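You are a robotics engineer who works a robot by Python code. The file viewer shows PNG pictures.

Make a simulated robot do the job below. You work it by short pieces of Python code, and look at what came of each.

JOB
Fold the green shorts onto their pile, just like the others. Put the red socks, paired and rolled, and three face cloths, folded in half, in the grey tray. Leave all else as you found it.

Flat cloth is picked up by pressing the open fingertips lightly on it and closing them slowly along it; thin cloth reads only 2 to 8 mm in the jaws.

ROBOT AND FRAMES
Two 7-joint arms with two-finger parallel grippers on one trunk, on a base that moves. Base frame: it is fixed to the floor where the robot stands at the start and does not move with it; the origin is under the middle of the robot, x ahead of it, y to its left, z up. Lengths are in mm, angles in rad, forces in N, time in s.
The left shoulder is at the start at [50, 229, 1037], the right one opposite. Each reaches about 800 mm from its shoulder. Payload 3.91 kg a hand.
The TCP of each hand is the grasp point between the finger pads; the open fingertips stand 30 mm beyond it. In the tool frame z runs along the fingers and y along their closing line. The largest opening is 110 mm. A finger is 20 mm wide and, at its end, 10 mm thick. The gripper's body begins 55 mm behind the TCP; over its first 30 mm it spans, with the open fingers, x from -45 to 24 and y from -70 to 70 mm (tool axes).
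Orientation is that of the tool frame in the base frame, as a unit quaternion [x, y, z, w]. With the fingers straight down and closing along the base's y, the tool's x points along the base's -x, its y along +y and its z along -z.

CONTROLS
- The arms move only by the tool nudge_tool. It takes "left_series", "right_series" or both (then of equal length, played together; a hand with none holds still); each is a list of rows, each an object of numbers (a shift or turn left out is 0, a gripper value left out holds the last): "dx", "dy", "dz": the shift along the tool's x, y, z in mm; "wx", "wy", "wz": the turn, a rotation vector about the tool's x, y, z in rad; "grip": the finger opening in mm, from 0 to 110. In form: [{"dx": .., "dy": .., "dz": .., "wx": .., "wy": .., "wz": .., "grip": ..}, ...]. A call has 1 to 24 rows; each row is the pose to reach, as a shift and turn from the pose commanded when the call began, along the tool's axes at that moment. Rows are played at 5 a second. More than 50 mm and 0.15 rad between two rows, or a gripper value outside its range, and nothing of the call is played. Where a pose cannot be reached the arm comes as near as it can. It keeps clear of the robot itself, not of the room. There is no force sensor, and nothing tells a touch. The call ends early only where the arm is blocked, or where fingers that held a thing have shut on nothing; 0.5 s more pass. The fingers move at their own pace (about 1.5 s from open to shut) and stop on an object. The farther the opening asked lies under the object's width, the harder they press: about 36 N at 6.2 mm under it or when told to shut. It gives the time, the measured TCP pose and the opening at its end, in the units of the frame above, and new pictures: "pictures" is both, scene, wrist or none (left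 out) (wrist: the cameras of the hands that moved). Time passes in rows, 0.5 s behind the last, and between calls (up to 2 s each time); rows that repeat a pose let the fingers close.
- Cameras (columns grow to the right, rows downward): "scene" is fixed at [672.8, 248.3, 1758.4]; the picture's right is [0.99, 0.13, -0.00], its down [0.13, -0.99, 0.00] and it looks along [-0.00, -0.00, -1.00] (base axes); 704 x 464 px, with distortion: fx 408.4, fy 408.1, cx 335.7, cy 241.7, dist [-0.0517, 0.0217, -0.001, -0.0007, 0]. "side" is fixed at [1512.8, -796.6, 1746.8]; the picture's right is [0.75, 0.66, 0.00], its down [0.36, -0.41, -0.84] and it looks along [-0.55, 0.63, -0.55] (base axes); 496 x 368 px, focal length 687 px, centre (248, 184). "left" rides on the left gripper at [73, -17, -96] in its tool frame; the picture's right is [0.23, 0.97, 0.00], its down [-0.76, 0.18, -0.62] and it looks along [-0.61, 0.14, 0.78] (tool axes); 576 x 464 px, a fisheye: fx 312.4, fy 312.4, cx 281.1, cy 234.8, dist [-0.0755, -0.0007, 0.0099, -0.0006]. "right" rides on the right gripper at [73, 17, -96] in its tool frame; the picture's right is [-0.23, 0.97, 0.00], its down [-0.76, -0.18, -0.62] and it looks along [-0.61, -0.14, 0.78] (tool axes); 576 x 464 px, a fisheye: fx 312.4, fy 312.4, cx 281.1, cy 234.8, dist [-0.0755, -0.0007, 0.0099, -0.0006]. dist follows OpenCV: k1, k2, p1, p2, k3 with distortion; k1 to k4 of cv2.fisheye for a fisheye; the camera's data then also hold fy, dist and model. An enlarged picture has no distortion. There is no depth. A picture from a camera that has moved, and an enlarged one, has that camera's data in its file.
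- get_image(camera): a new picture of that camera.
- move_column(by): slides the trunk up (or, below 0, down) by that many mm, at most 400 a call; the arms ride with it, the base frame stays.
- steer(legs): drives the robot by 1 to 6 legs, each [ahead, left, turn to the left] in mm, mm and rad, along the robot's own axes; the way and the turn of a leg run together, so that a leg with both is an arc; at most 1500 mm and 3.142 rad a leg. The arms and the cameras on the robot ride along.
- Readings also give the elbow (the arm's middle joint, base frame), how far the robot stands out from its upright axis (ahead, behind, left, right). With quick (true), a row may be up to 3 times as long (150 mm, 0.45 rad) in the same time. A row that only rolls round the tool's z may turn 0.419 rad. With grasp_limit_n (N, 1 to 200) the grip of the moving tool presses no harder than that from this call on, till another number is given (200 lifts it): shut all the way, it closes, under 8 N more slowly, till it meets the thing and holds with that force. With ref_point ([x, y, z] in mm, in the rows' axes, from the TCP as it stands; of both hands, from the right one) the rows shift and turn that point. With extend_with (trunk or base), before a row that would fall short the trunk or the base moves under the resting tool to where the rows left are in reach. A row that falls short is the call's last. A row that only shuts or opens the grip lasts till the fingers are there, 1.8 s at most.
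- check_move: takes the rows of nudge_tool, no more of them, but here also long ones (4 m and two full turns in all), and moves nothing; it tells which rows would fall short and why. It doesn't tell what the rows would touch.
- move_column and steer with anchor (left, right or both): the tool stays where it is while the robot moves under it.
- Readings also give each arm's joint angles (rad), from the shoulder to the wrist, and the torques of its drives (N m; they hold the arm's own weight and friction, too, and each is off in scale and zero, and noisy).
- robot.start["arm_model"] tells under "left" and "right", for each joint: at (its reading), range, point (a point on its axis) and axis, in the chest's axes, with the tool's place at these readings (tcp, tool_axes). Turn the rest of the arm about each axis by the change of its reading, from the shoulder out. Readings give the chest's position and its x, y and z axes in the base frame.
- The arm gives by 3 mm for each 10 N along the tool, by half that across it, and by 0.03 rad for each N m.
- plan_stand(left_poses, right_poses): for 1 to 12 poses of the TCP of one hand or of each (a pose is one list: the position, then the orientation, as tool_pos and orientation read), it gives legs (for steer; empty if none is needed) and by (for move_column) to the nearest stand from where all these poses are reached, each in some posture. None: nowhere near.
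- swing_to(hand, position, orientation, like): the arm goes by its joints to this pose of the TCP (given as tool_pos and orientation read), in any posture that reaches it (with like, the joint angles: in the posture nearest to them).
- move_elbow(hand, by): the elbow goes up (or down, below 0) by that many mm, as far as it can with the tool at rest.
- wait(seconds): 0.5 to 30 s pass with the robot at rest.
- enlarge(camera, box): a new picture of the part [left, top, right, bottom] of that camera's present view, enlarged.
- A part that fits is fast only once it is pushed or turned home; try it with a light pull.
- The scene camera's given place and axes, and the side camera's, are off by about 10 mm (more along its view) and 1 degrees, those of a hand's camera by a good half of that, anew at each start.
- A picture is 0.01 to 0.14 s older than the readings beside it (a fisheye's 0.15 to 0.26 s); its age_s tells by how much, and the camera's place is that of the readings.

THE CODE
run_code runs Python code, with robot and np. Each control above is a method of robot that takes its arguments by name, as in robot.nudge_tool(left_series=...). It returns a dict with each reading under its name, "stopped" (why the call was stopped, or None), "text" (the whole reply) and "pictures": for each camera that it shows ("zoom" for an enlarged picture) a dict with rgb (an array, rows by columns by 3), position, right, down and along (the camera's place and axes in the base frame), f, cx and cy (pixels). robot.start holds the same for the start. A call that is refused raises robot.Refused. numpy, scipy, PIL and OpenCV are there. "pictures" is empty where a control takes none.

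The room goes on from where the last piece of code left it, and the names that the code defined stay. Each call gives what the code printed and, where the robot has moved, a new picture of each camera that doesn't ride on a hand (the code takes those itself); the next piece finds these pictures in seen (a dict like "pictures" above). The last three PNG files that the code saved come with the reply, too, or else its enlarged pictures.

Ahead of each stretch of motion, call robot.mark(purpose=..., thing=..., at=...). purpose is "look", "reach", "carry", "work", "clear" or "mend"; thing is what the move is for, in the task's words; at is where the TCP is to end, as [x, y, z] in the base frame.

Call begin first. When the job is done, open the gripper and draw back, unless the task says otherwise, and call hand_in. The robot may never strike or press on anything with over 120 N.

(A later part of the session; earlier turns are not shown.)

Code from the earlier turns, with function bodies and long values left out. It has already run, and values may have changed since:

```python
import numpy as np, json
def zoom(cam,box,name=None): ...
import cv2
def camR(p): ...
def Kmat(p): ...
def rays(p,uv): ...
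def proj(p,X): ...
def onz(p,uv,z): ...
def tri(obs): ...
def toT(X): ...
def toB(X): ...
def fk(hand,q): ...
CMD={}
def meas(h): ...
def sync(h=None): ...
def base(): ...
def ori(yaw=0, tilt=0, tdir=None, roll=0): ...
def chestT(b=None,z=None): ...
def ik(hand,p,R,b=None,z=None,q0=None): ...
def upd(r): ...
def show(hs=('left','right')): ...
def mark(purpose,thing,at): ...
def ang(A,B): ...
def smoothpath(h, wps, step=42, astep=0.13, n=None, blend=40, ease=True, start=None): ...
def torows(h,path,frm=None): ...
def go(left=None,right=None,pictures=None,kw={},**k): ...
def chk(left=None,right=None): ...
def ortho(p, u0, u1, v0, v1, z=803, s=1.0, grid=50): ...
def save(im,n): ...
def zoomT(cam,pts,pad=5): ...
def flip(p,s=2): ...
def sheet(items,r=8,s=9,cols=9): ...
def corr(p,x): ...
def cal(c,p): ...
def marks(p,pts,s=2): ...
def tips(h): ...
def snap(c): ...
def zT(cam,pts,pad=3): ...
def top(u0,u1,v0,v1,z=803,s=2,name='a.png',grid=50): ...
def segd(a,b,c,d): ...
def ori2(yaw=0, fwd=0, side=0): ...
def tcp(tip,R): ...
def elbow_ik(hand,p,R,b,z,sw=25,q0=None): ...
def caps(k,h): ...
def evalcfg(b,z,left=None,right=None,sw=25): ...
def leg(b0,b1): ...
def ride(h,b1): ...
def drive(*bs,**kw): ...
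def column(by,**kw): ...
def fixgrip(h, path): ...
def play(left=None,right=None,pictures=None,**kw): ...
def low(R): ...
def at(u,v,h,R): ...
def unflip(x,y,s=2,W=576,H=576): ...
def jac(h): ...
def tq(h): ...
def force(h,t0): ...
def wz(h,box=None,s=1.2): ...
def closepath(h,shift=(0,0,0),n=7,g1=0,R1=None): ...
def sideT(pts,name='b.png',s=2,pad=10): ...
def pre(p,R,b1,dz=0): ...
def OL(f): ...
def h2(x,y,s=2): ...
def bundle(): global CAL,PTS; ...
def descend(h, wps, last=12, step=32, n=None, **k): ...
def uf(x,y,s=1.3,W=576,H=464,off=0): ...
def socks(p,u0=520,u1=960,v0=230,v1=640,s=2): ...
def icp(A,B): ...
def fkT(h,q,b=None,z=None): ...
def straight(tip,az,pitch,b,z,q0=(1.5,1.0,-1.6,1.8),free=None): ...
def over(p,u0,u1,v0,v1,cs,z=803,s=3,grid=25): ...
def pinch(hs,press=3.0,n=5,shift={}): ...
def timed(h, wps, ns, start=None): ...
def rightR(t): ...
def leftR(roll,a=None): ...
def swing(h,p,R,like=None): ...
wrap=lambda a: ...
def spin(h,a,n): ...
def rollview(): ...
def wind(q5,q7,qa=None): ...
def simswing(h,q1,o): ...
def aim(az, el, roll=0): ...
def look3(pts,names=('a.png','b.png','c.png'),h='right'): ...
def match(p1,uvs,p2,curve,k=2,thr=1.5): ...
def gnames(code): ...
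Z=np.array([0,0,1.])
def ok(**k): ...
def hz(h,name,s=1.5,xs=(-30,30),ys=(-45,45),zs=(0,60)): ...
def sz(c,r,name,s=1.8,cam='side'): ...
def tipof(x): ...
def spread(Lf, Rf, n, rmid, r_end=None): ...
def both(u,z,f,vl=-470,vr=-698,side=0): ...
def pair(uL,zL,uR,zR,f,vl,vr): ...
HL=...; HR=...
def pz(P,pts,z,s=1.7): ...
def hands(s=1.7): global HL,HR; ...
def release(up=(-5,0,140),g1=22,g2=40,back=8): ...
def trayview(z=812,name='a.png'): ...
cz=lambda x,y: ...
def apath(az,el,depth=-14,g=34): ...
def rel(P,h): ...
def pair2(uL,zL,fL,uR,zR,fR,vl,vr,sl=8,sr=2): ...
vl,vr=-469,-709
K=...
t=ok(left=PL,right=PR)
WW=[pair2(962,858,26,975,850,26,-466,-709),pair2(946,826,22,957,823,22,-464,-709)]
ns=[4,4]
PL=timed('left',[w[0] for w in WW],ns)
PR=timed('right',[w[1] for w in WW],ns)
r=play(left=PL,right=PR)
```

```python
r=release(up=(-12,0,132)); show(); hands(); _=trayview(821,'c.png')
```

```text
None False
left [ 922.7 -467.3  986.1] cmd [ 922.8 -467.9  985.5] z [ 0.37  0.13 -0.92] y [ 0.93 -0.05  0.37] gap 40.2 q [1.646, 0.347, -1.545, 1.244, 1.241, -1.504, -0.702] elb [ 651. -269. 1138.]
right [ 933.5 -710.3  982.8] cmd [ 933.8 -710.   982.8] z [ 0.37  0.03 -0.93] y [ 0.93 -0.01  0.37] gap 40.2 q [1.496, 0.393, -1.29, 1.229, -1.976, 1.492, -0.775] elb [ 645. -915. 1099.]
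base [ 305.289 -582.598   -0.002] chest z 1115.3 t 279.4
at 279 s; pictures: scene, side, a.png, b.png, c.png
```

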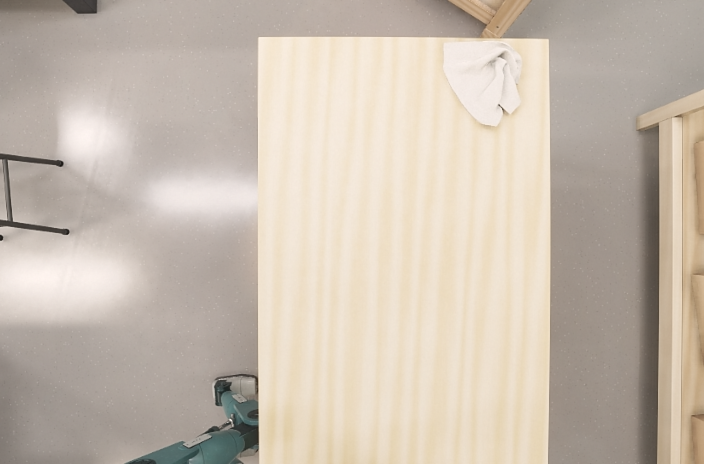

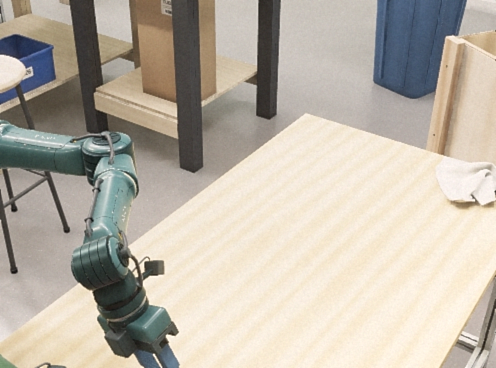

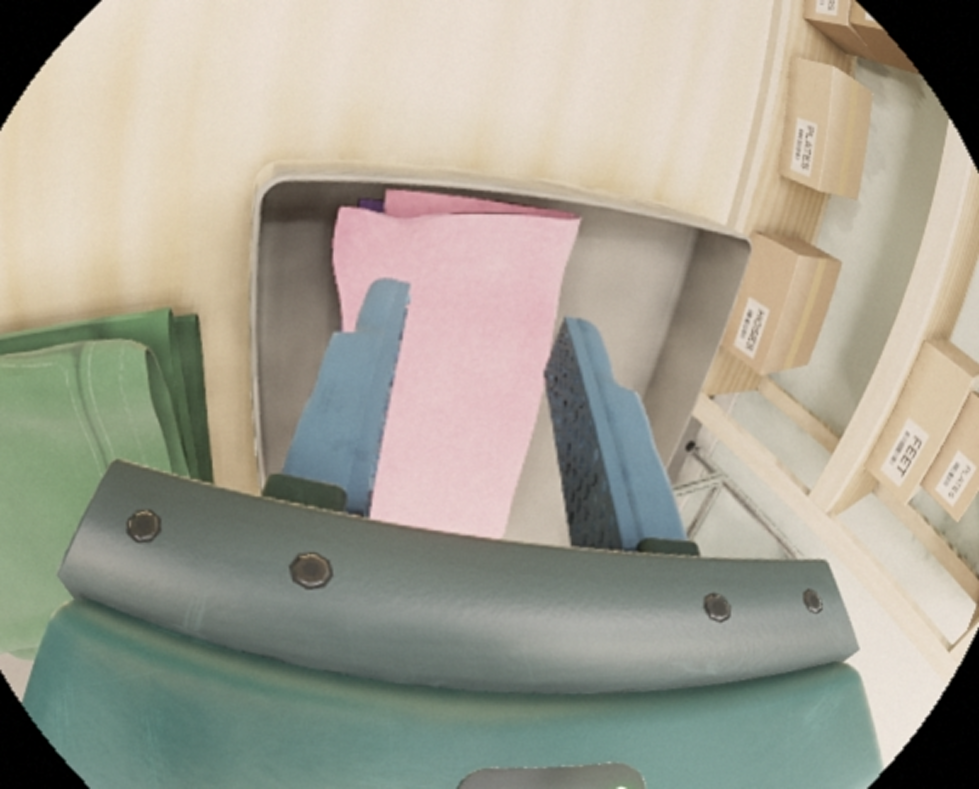

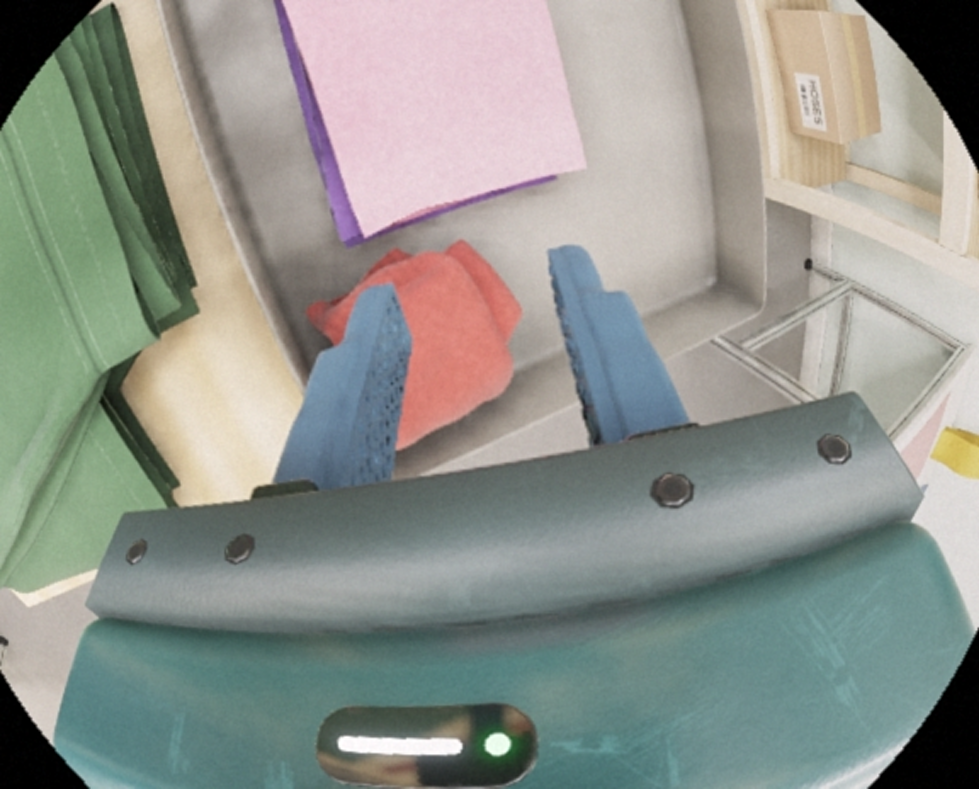

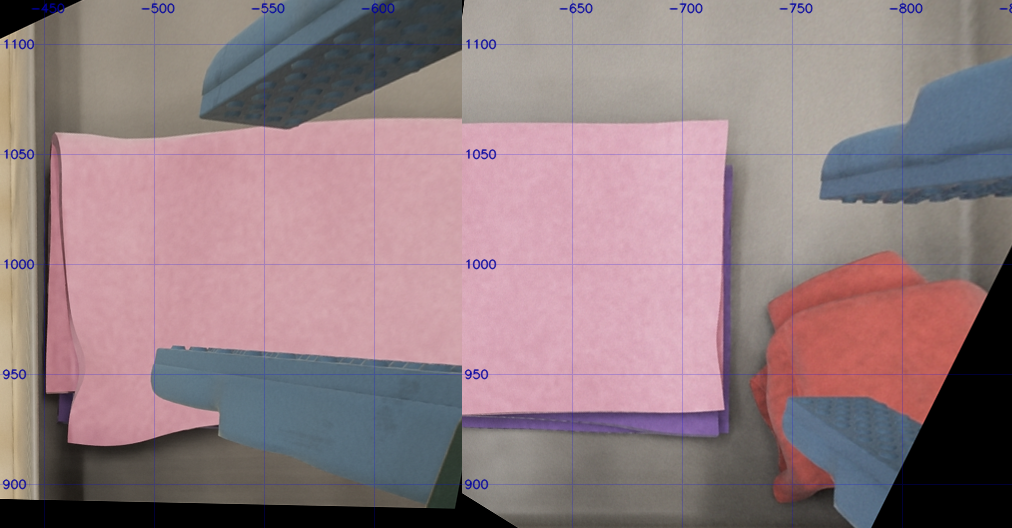

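```python
HLz=zT('left',[(u,v,z) for u in(900,1000) for v in(-440,-530) for z in(805,825)]); save(cv2.resize(HLz['rgb'],None,fx=1.7,fy=1.7,interpolation=cv2.INTER_CUBIC),'a.png')
save(ortho(HLz,890,1000,-540,-435,819,7,grid=10),'b.png'); print(toT(HLz['position']))
```

```text
[ 871.5   -407.941 1074.148]
at 279 s; pictures: a.png, b.png
```

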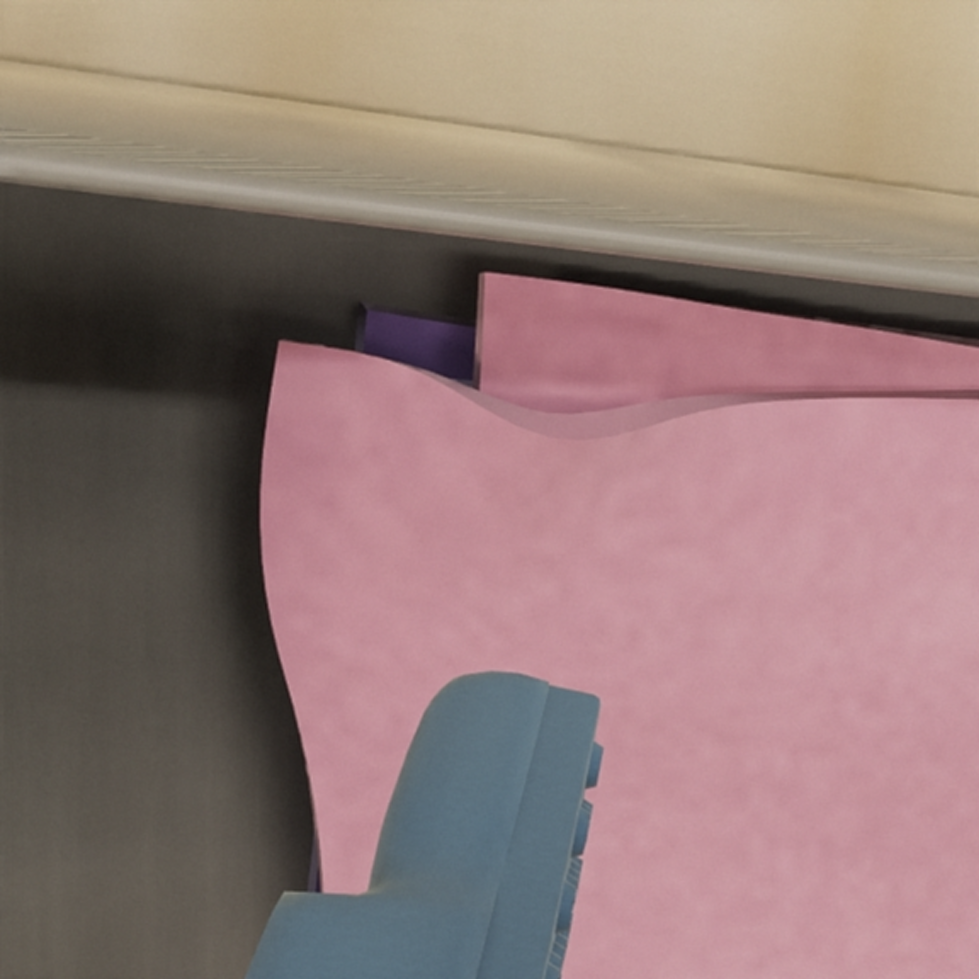

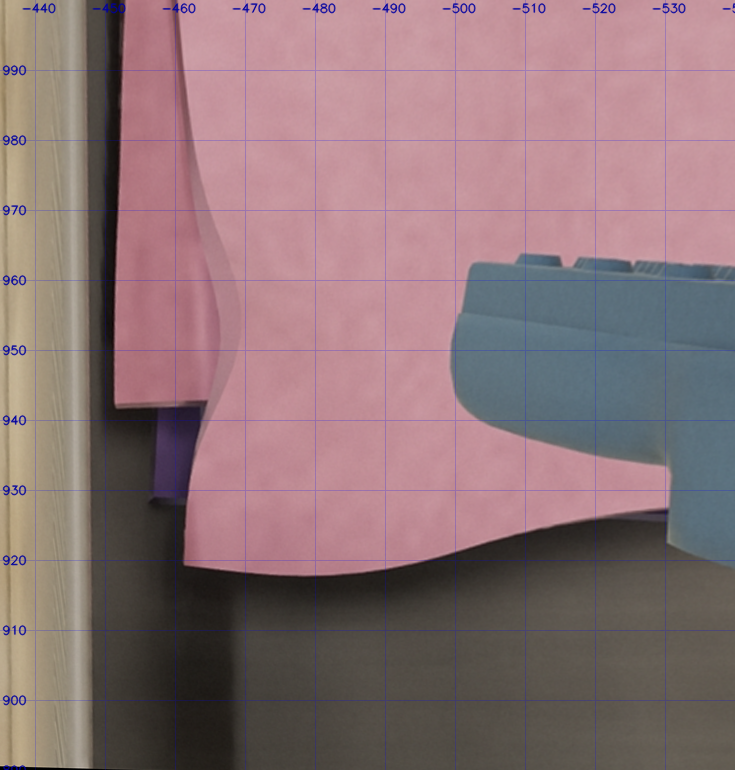

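```python
TP=top(930,1170,420,670,z=812,s=4,name='a.png')
SP=sz((1070,500,815),[70,70,20],'b.png',s=2.2)
TPz=sz((1090,475,815),[50,45,15],'c.png',s=1.4,cam='scene')
```

```text
at 279 s; pictures: a.png, b.png, c.png
```

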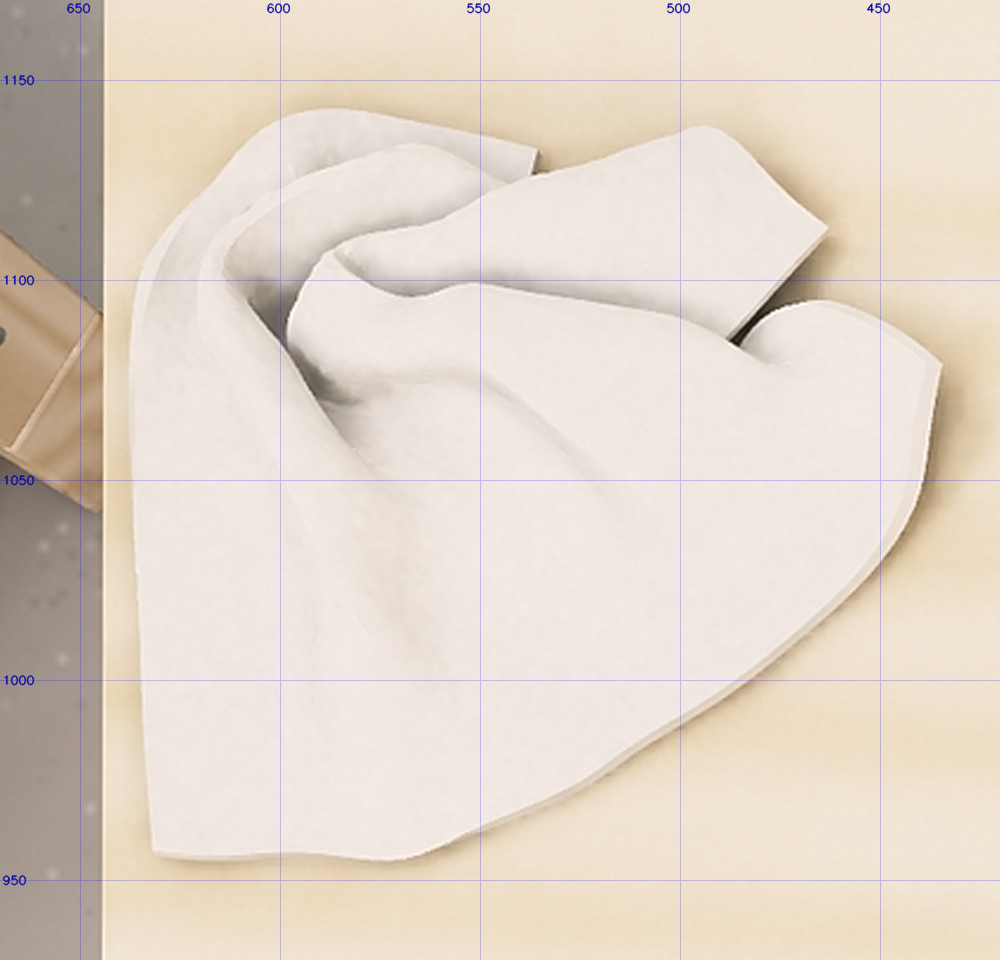

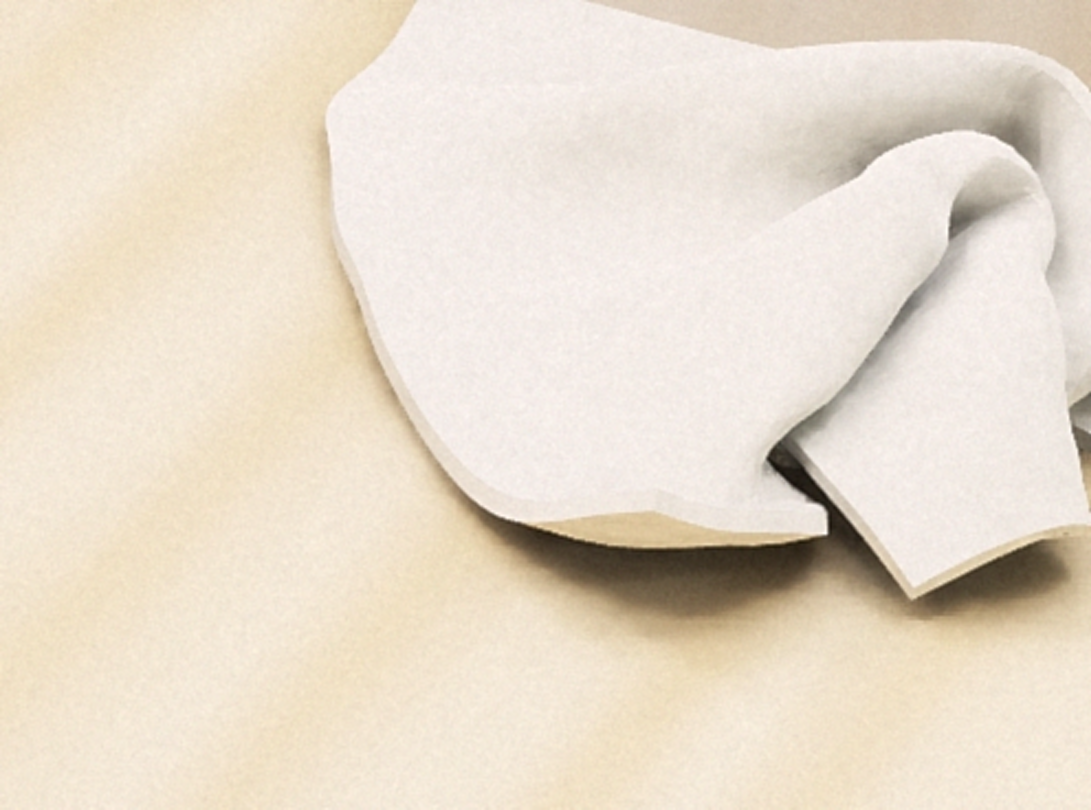

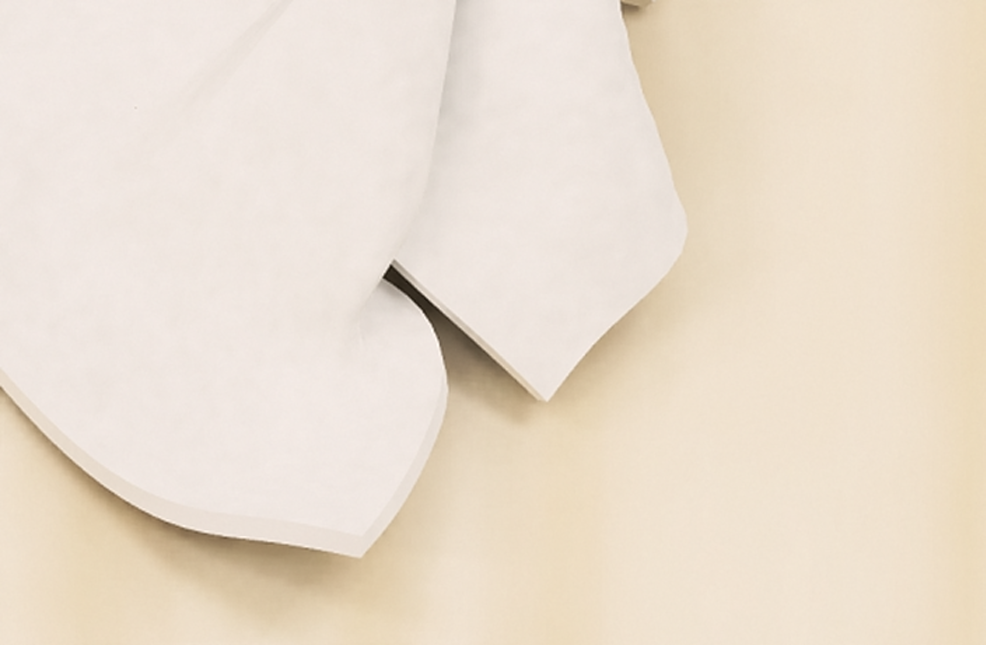

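```python
X,e=tri([(TPz,(361/1.4,547/1.4)),(SP,(656/2.2,501/2.2))]); CW=toT(X); print(CW,e)
print('edge to the near corner'); m=match(TPz,np.array([(310,537),(250,529),(180,514),(110,478),(40,418)])/1.4,SP,np.array([(656,501),(610,506),(560,510),(510,507),(470,480),(425,425),(385,360),(350,275)])/2.2)
print('other edge'); m=match(TPz,np.array([(390,505),(415,465),(436,420),(446,385)])/1.4,SP,np.array([(656,501),(700,514),(760,520),(826,520)])/2.2)
X,e=tri([(TPz,(547/1.4,401/1.4)),(SP,(914/2.2,590/2.2))]); print(toT(X),e)
```

```text
[1074.293  432.557  824.957] [0.0, 0.0]
edge to the near corner
[221. 384.] [1067.  436.  819.] [0.1, 0.1]
[179. 378.] [1059.  439.  813.] [0.2, 0.2]
[129. 367.] [1048.  444.  806.] [0.1, 0.1]
[ 79. 341.] [1038.  452.  802.] [0.1, 0.1]
[ 29. 299.] [1025.  464.  800.] [0.1, 0.1]
other edge
[279. 361.] [1082.  442.  819.] [0.0, 0.0]
[296. 332.] [1088.  450.  816.] [0.0, 0.0]
[311. 300.] [1093.  459.  813.] [0.0, 0.0]
[319. 275.] [1096.  466.  810.] [0.1, 0.1]
[1117.217  465.593  802.455] [0.2, 0.2]
at 279 s; pictures: none, as the robot has not moved
```

```python
def lean(azc,tilt,ln):
    # camera side towards azimuth azc; fingers tilted that way by tilt, and leant to its left by ln
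    a=np.radians(azc); e1=np.array([np.cos(a),np.sin(a),0]); e2=np.array([-np.sin(a),np.cos(a),0])
    z=np.tan(np.radians(tilt))*e1+np.tan(np.radians(ln))*e2-Z; z/=np.linalg.norm(z)
    x=e1-z*(e1@z); x/=np.linalg.norm(x); return np.c_[x,np.cross(z,x),z]
RW=lean(24,29,15); print(RW.round(2))
bW=np.array([308,215,-0.38]); gW=tcp((1074,455,814),RW)
evalcfg(bW,1116,left=(gW,RW))
mark('reach','white face cloth',gW)
r=drive(bW); print(r['stopped']); show()
```

```text
[[ 0.86  0.39  0.34]
 [ 0.25 -0.88  0.4 ]
 [ 0.46 -0.26 -0.85]]
[308.   215.    -0.38] 1116 l: L573 e0 body275 q[ 1.5  0.7 -2.   0.8  1.3 -1.2 -2.1] 
None
left [925.9  95.1 985.3] cmd [925.9  95.1 985.3] z [ 0.39 -0.02 -0.92] y [ 0.84 -0.39  0.37] gap 40.2 q [1.644, 0.347, -1.545, 1.244, 1.239, -1.504, -0.7] elb [ 746.  380. 1138.]
right [ 846.2 -134.5  982.6] cmd [ 846.2 -134.5  982.6] z [ 0.36 -0.11 -0.93] y [ 0.86 -0.35  0.37] gap 40.2 q [1.496, 0.393, -1.292, 1.229, -1.977, 1.492, -0.773] elb [ 503. -218. 1099.]
base [305.61  218.11   -0.374] chest z 1115.3 t 286.6
at 287 s; pictures: scene, side
```

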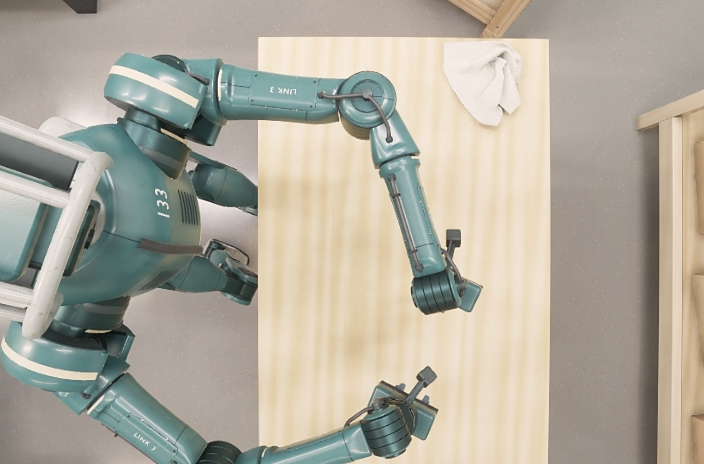

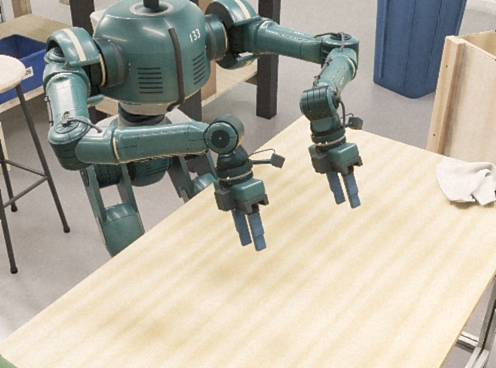

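```python
tipW=np.array([1072.5,454.5,814]); gW=tcp(tipW,RW); pW=tcp(tipW-38*RW[:,2],RW)
Rm=ori2(-135,26,10)
W=[(tcp((1005,340,910),Rm),Rm,30),(pW,RW,24)]
t=ok(left=W+[(gW,RW)]); print(t)
if 'every row' in t:
    r=go(left=W,step=40,astep=.14); print(r['stopped'],'out of reach' in r['text']); show(['left'])
    LZ=zT('left',[(u,v,z) for u in(1040,1105) for v in(415,485) for z in(803,850)])
    ft=np.array([gW+RW@np.array([x,s*y,30]) for s in(-1,1) for y in(12,22) for x in(-10,10)])
    save(marks(LZ,np.r_[ft,[CW+[1,11,2.5]]],1.6),'a.png')
    SP=sz((1070,440,830),30,'b.png',s=1.6)
```

```text
every row is in reach
None False
left [1049.6  427.1  872.7] cmd [1049.5  427.3  871.9] z [ 0.34  0.4  -0.85] y [ 0.39 -0.88 -0.26] gap 24.2 q [1.552, 0.745, -1.838, 0.991, 1.145, -1.316, -2.037] elb [ 735.  502. 1103.]
base [305.511 218.122  -0.374] chest z 1112.8 t 289.4
at 289 s; pictures: scene, side, a.png, b.png
```

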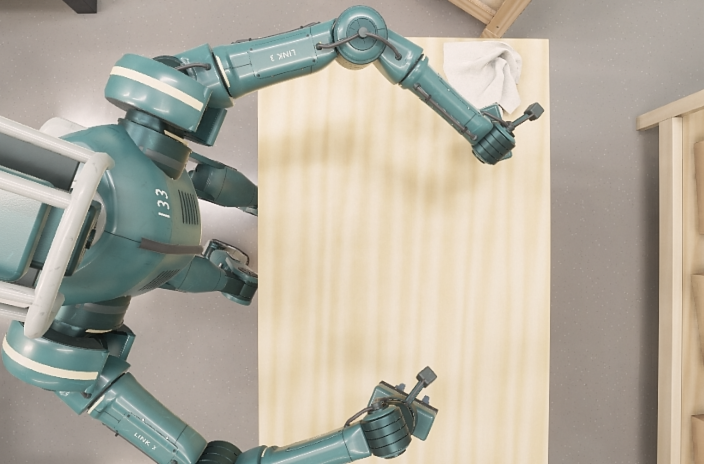

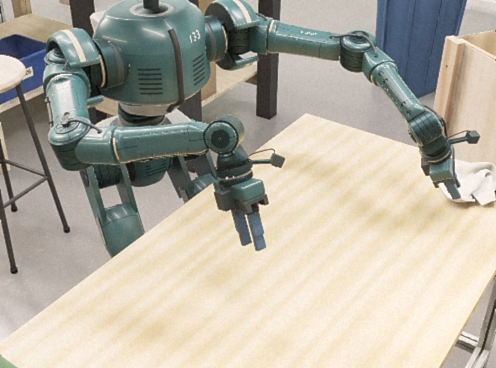

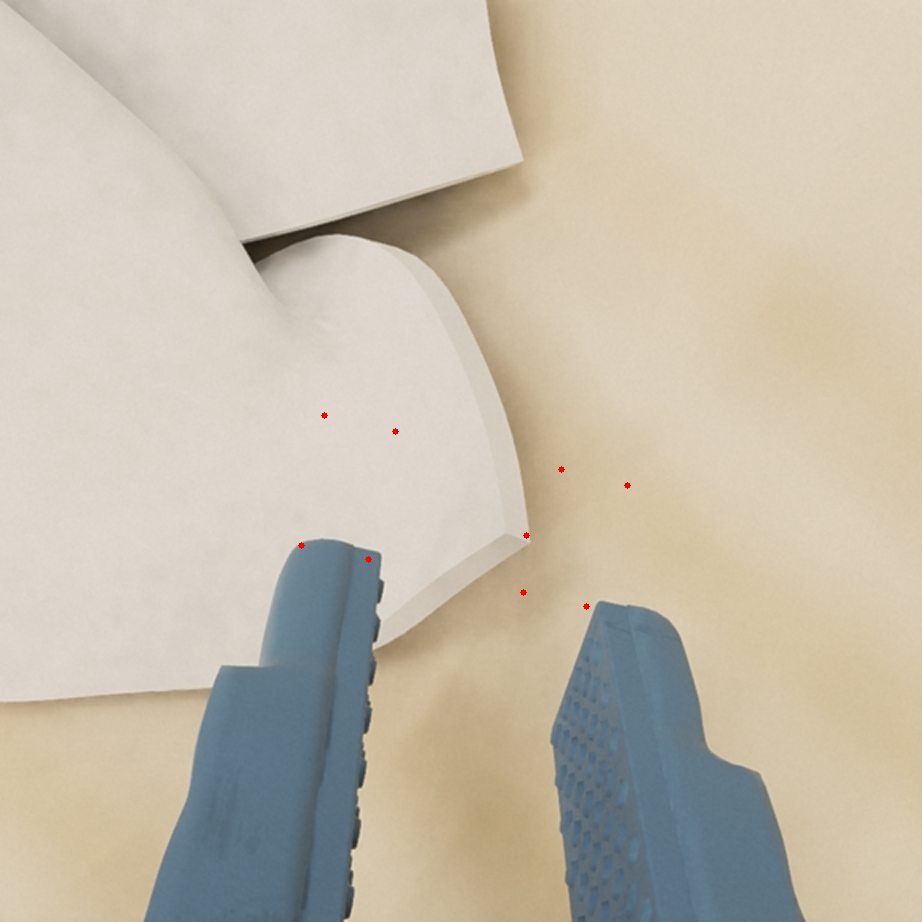

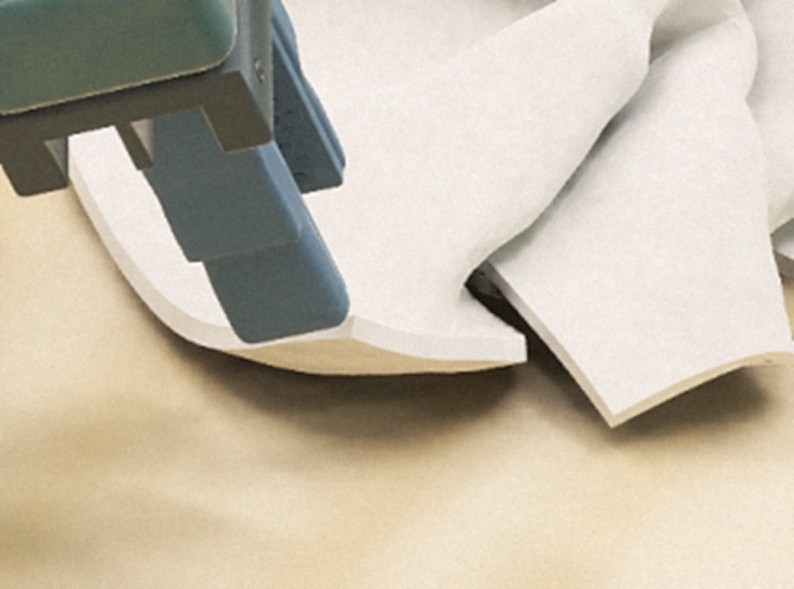

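```python
r=go(left=[(gW,RW,24)],step=18); print(r['stopped'])
LZ=hz('left','a.png',xs=(-20,20),ys=(-28,28),zs=(0,35))
p,Rx=CMD['left']; y=Rx[:,1]; z=Rx[:,2]
r=play(left=[(p-1.5*y+1.5*z,Rx,13),(p-3*y+3*z,Rx,0),(p-3*y+3*z,Rx,None)]); print(r['stopped']); show(['left'])
LZ=hz('left','b.png',xs=(-20,20),ys=(-28,28),zs=(0,35)); SP=sz((1070,440,830),30,'c.png',s=1.6)
```

```text
None
None
left [1062.6  446.2  838.5] cmd [1062.2  446.3  837.8] z [ 0.34  0.4  -0.85] y [ 0.39 -0.88 -0.26] gap 2.8 q [1.47, 0.71, -1.824, 0.848, 1.148, -1.218, -2.096] elb [ 736.  493. 1083.]
base [305.511 218.122  -0.374] chest z 1112.9 t 291.5
at 291 s; pictures: scene, side, a.png, b.png, c.png
```

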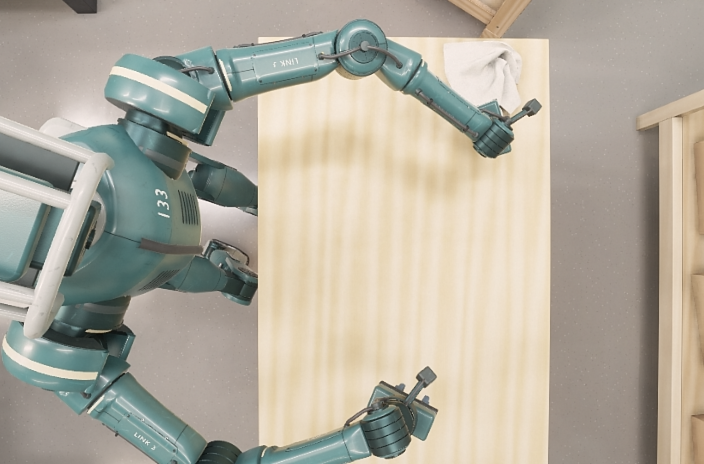

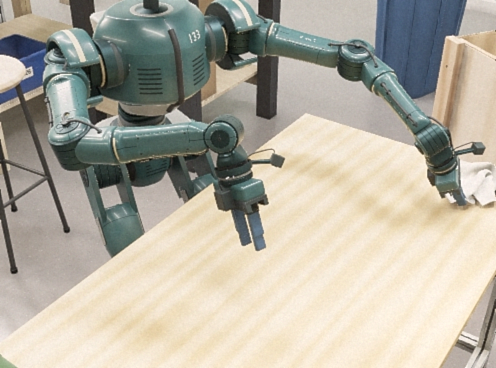

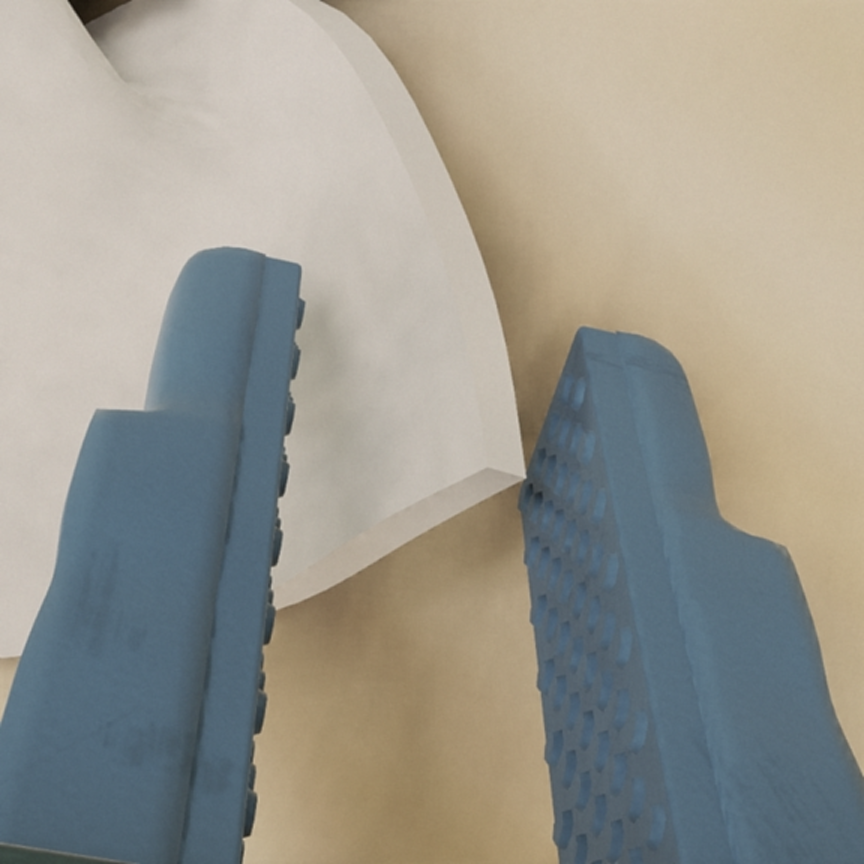

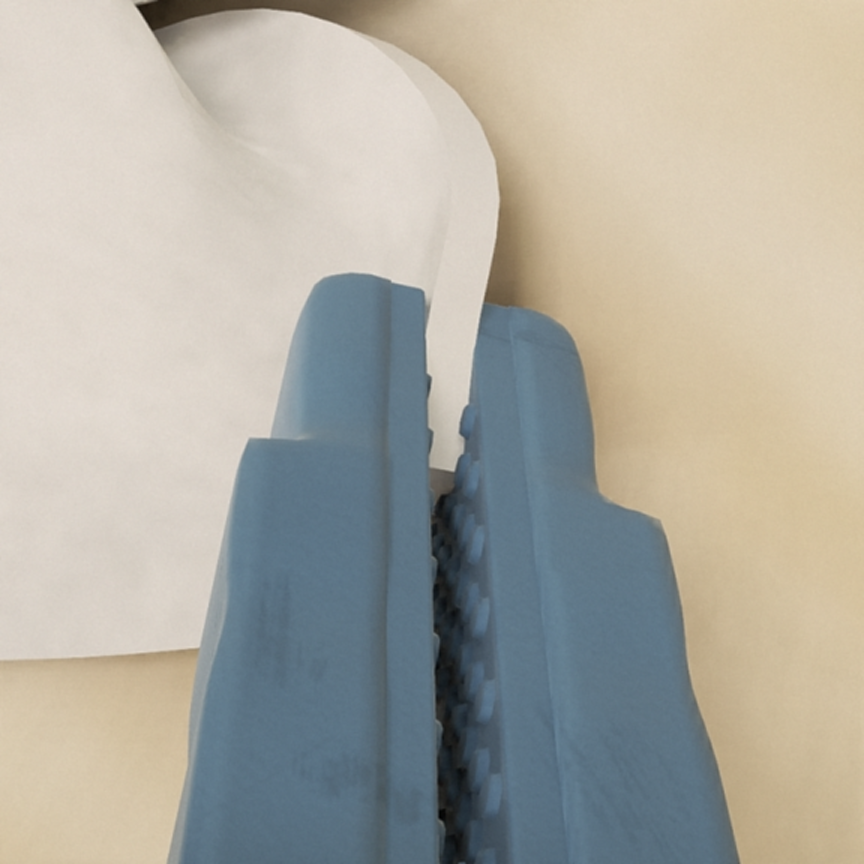

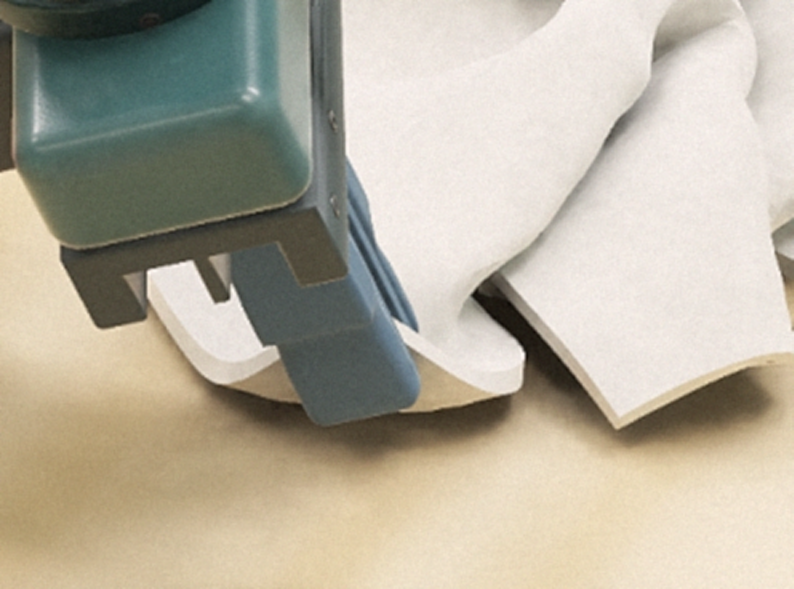

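```python
Ra=ori2(-135,27,14); Rb=ori2(-102,40,4); Rc=ori2(-76,52,-4)
WL=[(tcp((1045,410,890),Ra),Ra),(tcp((975,265,1045),Rb),Rb),(tcp((902,100,1182),Rc),Rc)]
RR=aim(50,24); WR=[(tcp((785,-65,965),RR),RR,50)]
for w in WL: evalcfg(base(),1113,left=w,right=WR[0])
t=ok(left=WL)+ok(right=WR); print(t)
if t.count('every row')==2:
    mark('work','white face cloth',WL[-1][0])
    r=go(left=WL,right=WR,step=33); print(r['stopped'],'out of reach' in r['text']); show()
```

```text
[305.511 218.122  -0.374] 1113 l: L513 e0 body289 q[ 1.9  0.8 -2.2  1.3  1.3 -1.1 -1.5] r: L442 e0 body275 q[ 1.9  0.8 -2.2  1.7  0.1  0.5 -1.7] arms 342
[305.511 218.122  -0.374] 1113 l: L440 e0 body265 q[ 2.2  0.7 -2.2  1.7  1.3 -1.2 -0.5] r: L442 e0 body275 q[ 1.9  0.8 -2.2  1.7  0.1  0.5 -1.7] arms 342
[305.511 218.122  -0.374] 1113 l: L469 e0 body212 q[ 2.2  0.3 -1.8  1.5  1.3 -1.5  0.2] r: L442 e0 body275 q[ 1.9  0.8 -2.2  1.7  0.1  0.5 -1.7] arms 209
every row is in reachevery row is in reach
None False
left [ 878.3  101.6 1201.1] cmd [ 878.4  101.3 1200.4] z [ 0.79 -0.05 -0.61] y [0.6  0.3  0.74] gap 2.8 q [1.93, 0.375, -1.395, 1.55, 0.981, -1.759, 0.101] elb [ 729.  396. 1222.]
right [767.5 -85.8 977.6] cmd [767.4 -86.  977.2] z [ 0.59  0.7  -0.41] y [ 0.76 -0.65 -0.  ] gap 50.2 q [0.894, 0.759, -0.787, 1.656, -1.323, 0.929, -0.757] elb [ 370. -275.  979.]
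base [305.511 218.122  -0.374] chest z 1114.8 t 295.8
at 296 s; pictures: scene, side
```

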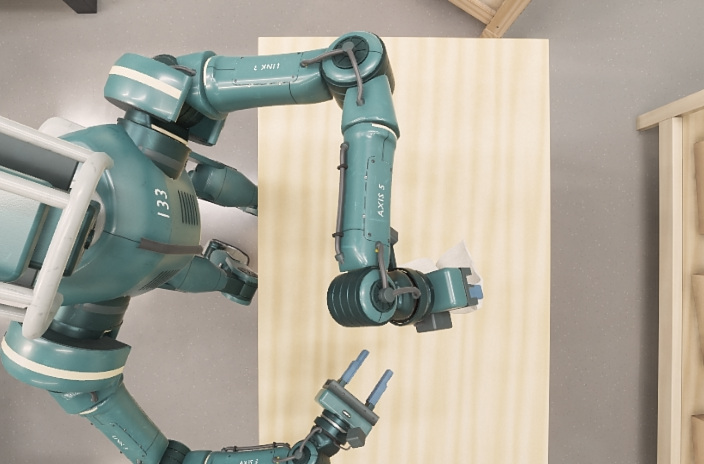

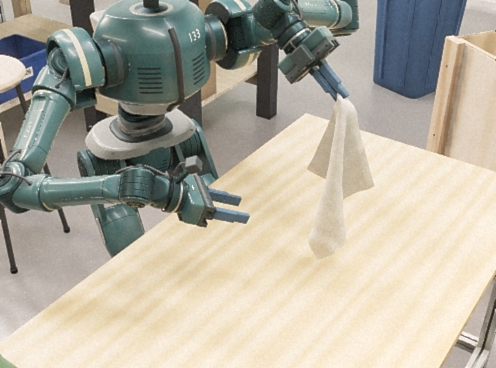

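```python
tl=tipof(meas('left'))
S1=sz(tl-[0,0,190],[90,90,190],'c.png',s=2); hands()
```

```text
at 298 s; pictures: c.png, a.png, b.png
```

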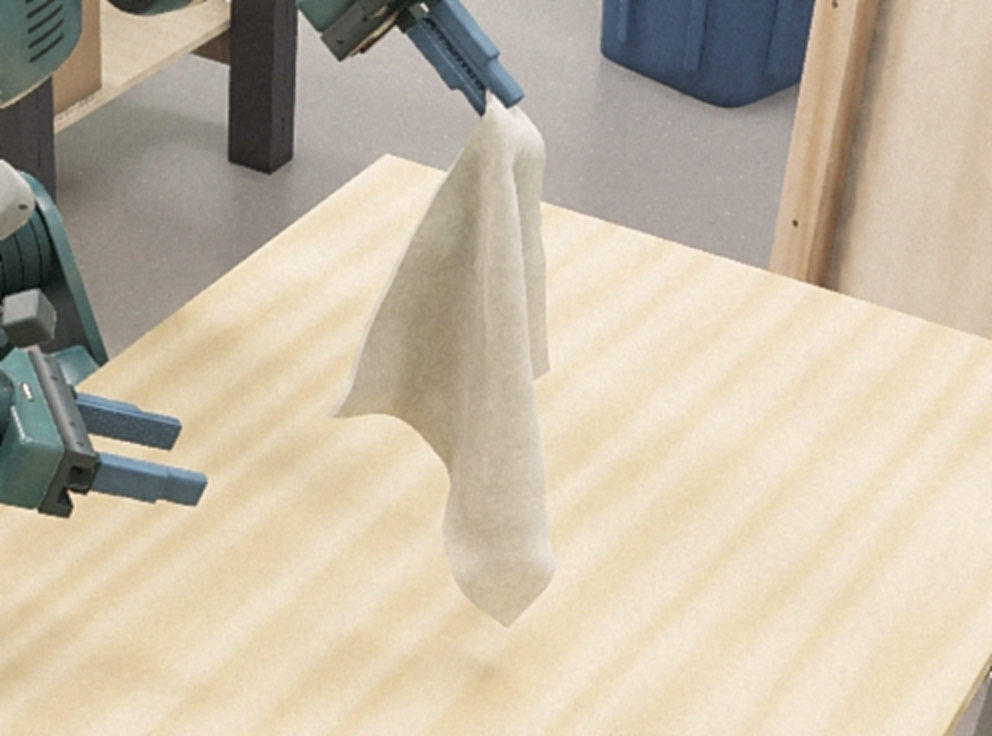

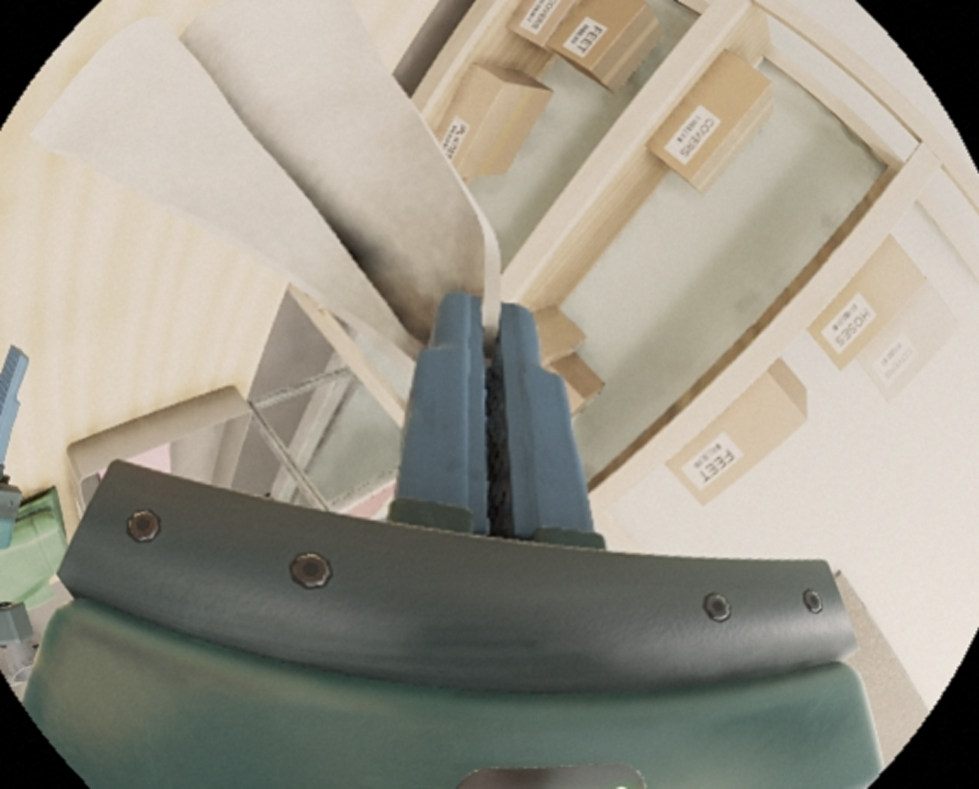

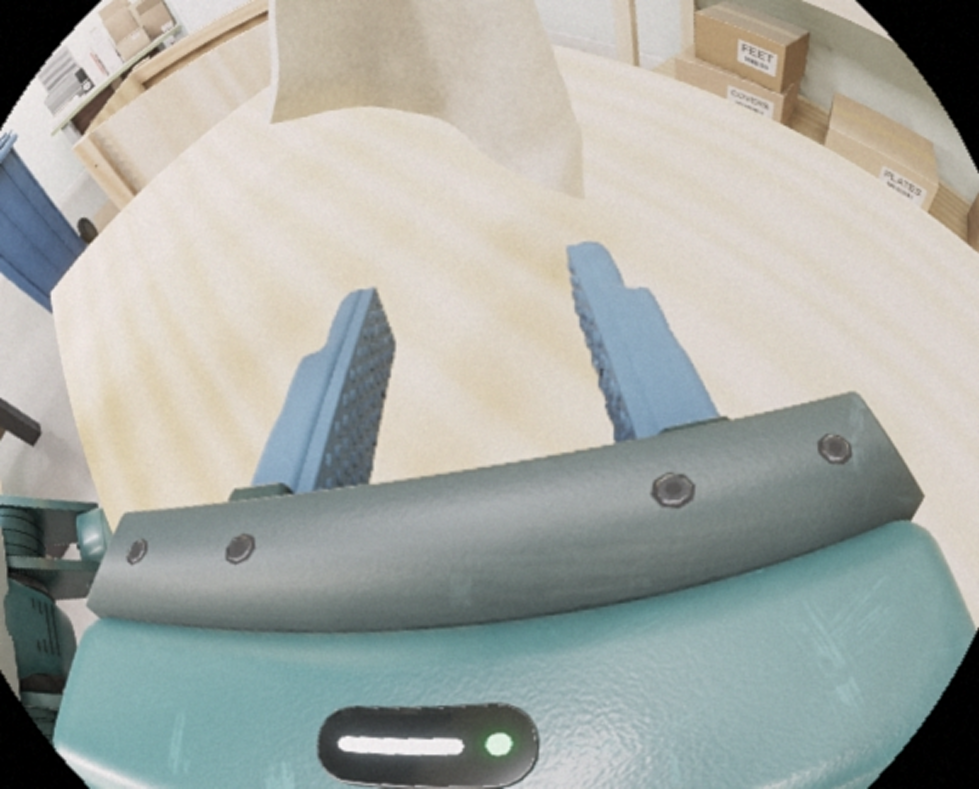

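```python
c=(840,65,965)
S1=sz(c,[60,50,70],'b.png'); HLz=sz(c,[55,45,40],'a.png',s=1.5,cam='left')
snap('right'); HZ=cal('right',robot.enlarge(camera='right',box=[130,0,280,110])['pictures']['zoom']); save(cv2.resize(HZ['rgb'],None,fx=1.5,fy=1.5,interpolation=cv2.INTER_CUBIC),'c.png')
```

```text
at 302 s; pictures: b.png, a.png, c.png
```

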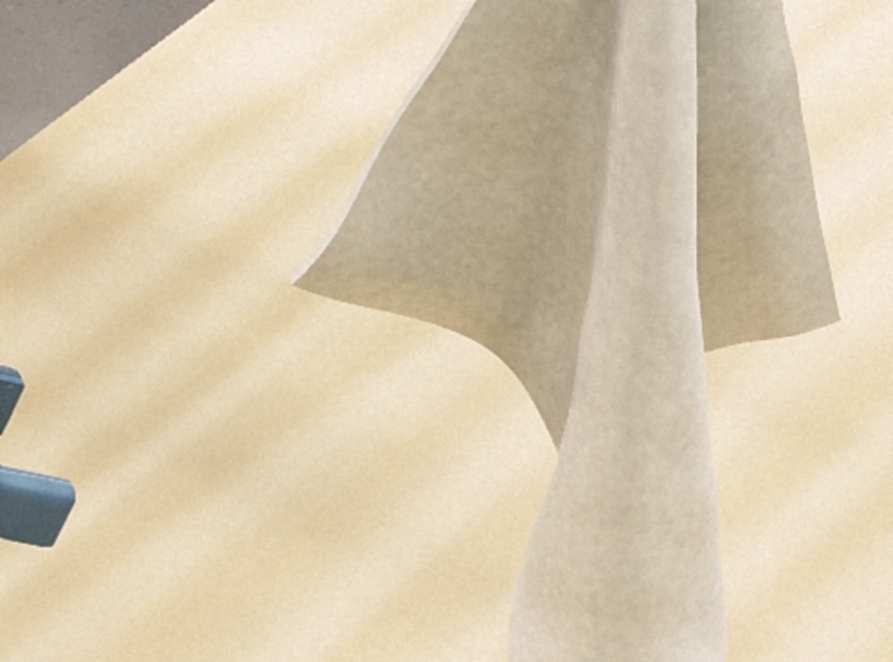

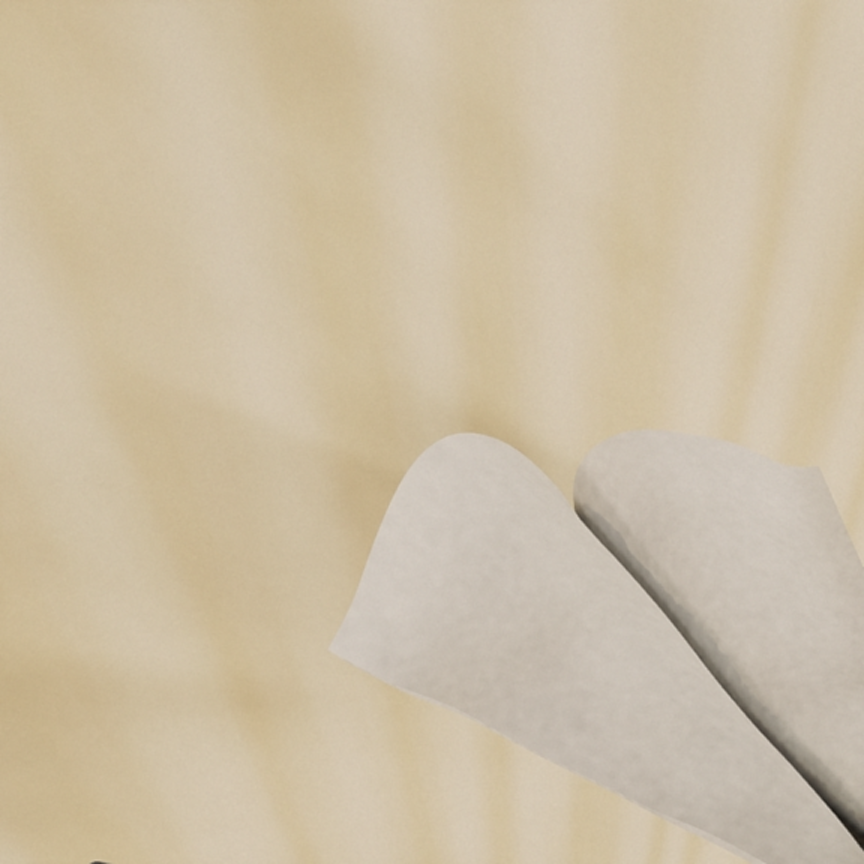

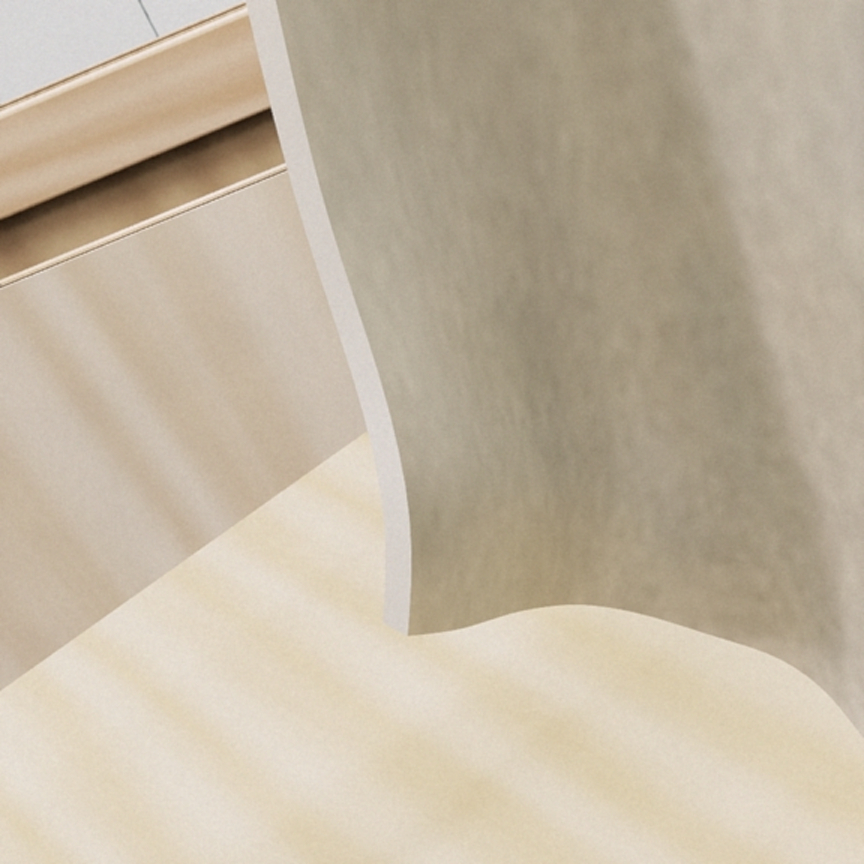

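```python
oS=(S1,(292/1.8,285/1.8)); oR=(HZ,(408/1.5,635/1.5)); oL=(HLz,(330/1.5,650/1.5))
for o in([oS,oR],[oS,oL],[oR,oL]):
    X,e=tri(o); print(toT(X).round(1),e)
A=toT(tri([oS,oR])[0])
print('lower'); m=match(HZ,np.array([(450,631),(490,620),(540,607),(600,606)])/1.5,S1,np.array([(292,285),(340,301),(400,314),(450,329),(495,352),(530,395),(558,450)])/1.8)
print('upper'); m=match(HZ,np.array([(412,560),(405,480),(385,395),(350,280)])/1.5,S1,np.array([(292,285),(325,248),(352,205),(385,140),(425,75),(475,5)])/1.8)
tl=tipof(meas('left')); print(tl,np.linalg.norm(tl-A))
```

```text
[805.1  52.4 977.8] [3.0, 3.0]
[812.3  47.5 978.8] [3.8, 3.8]
[809.8  52.6 981.7] [5.7, 5.7]
lower
[300. 421.] [809.  46. 980.] [0.9, 0.9]
[327. 413.] [815.  47. 978.] [0.0, 0.0]
[360. 405.] [841.  83. 956.] [0.0, 0.0]
[400. 404.] [860.  96. 942.] [0.1, 0.1]
upper
[275. 373.] [813.  58. 987.] [0.1, 0.1]
[270. 320.] [817.  57. 996.] [0.0, 0.0]
[257. 263.] [ 821.   59. 1005.] [0.1, 0.1]
[233. 187.] [ 825.   61. 1016.] [0.2, 0.2]
[ 901.963  100.144 1182.669] 231.56107276977156
at 302 s; pictures: none, as the robot has not moved
```

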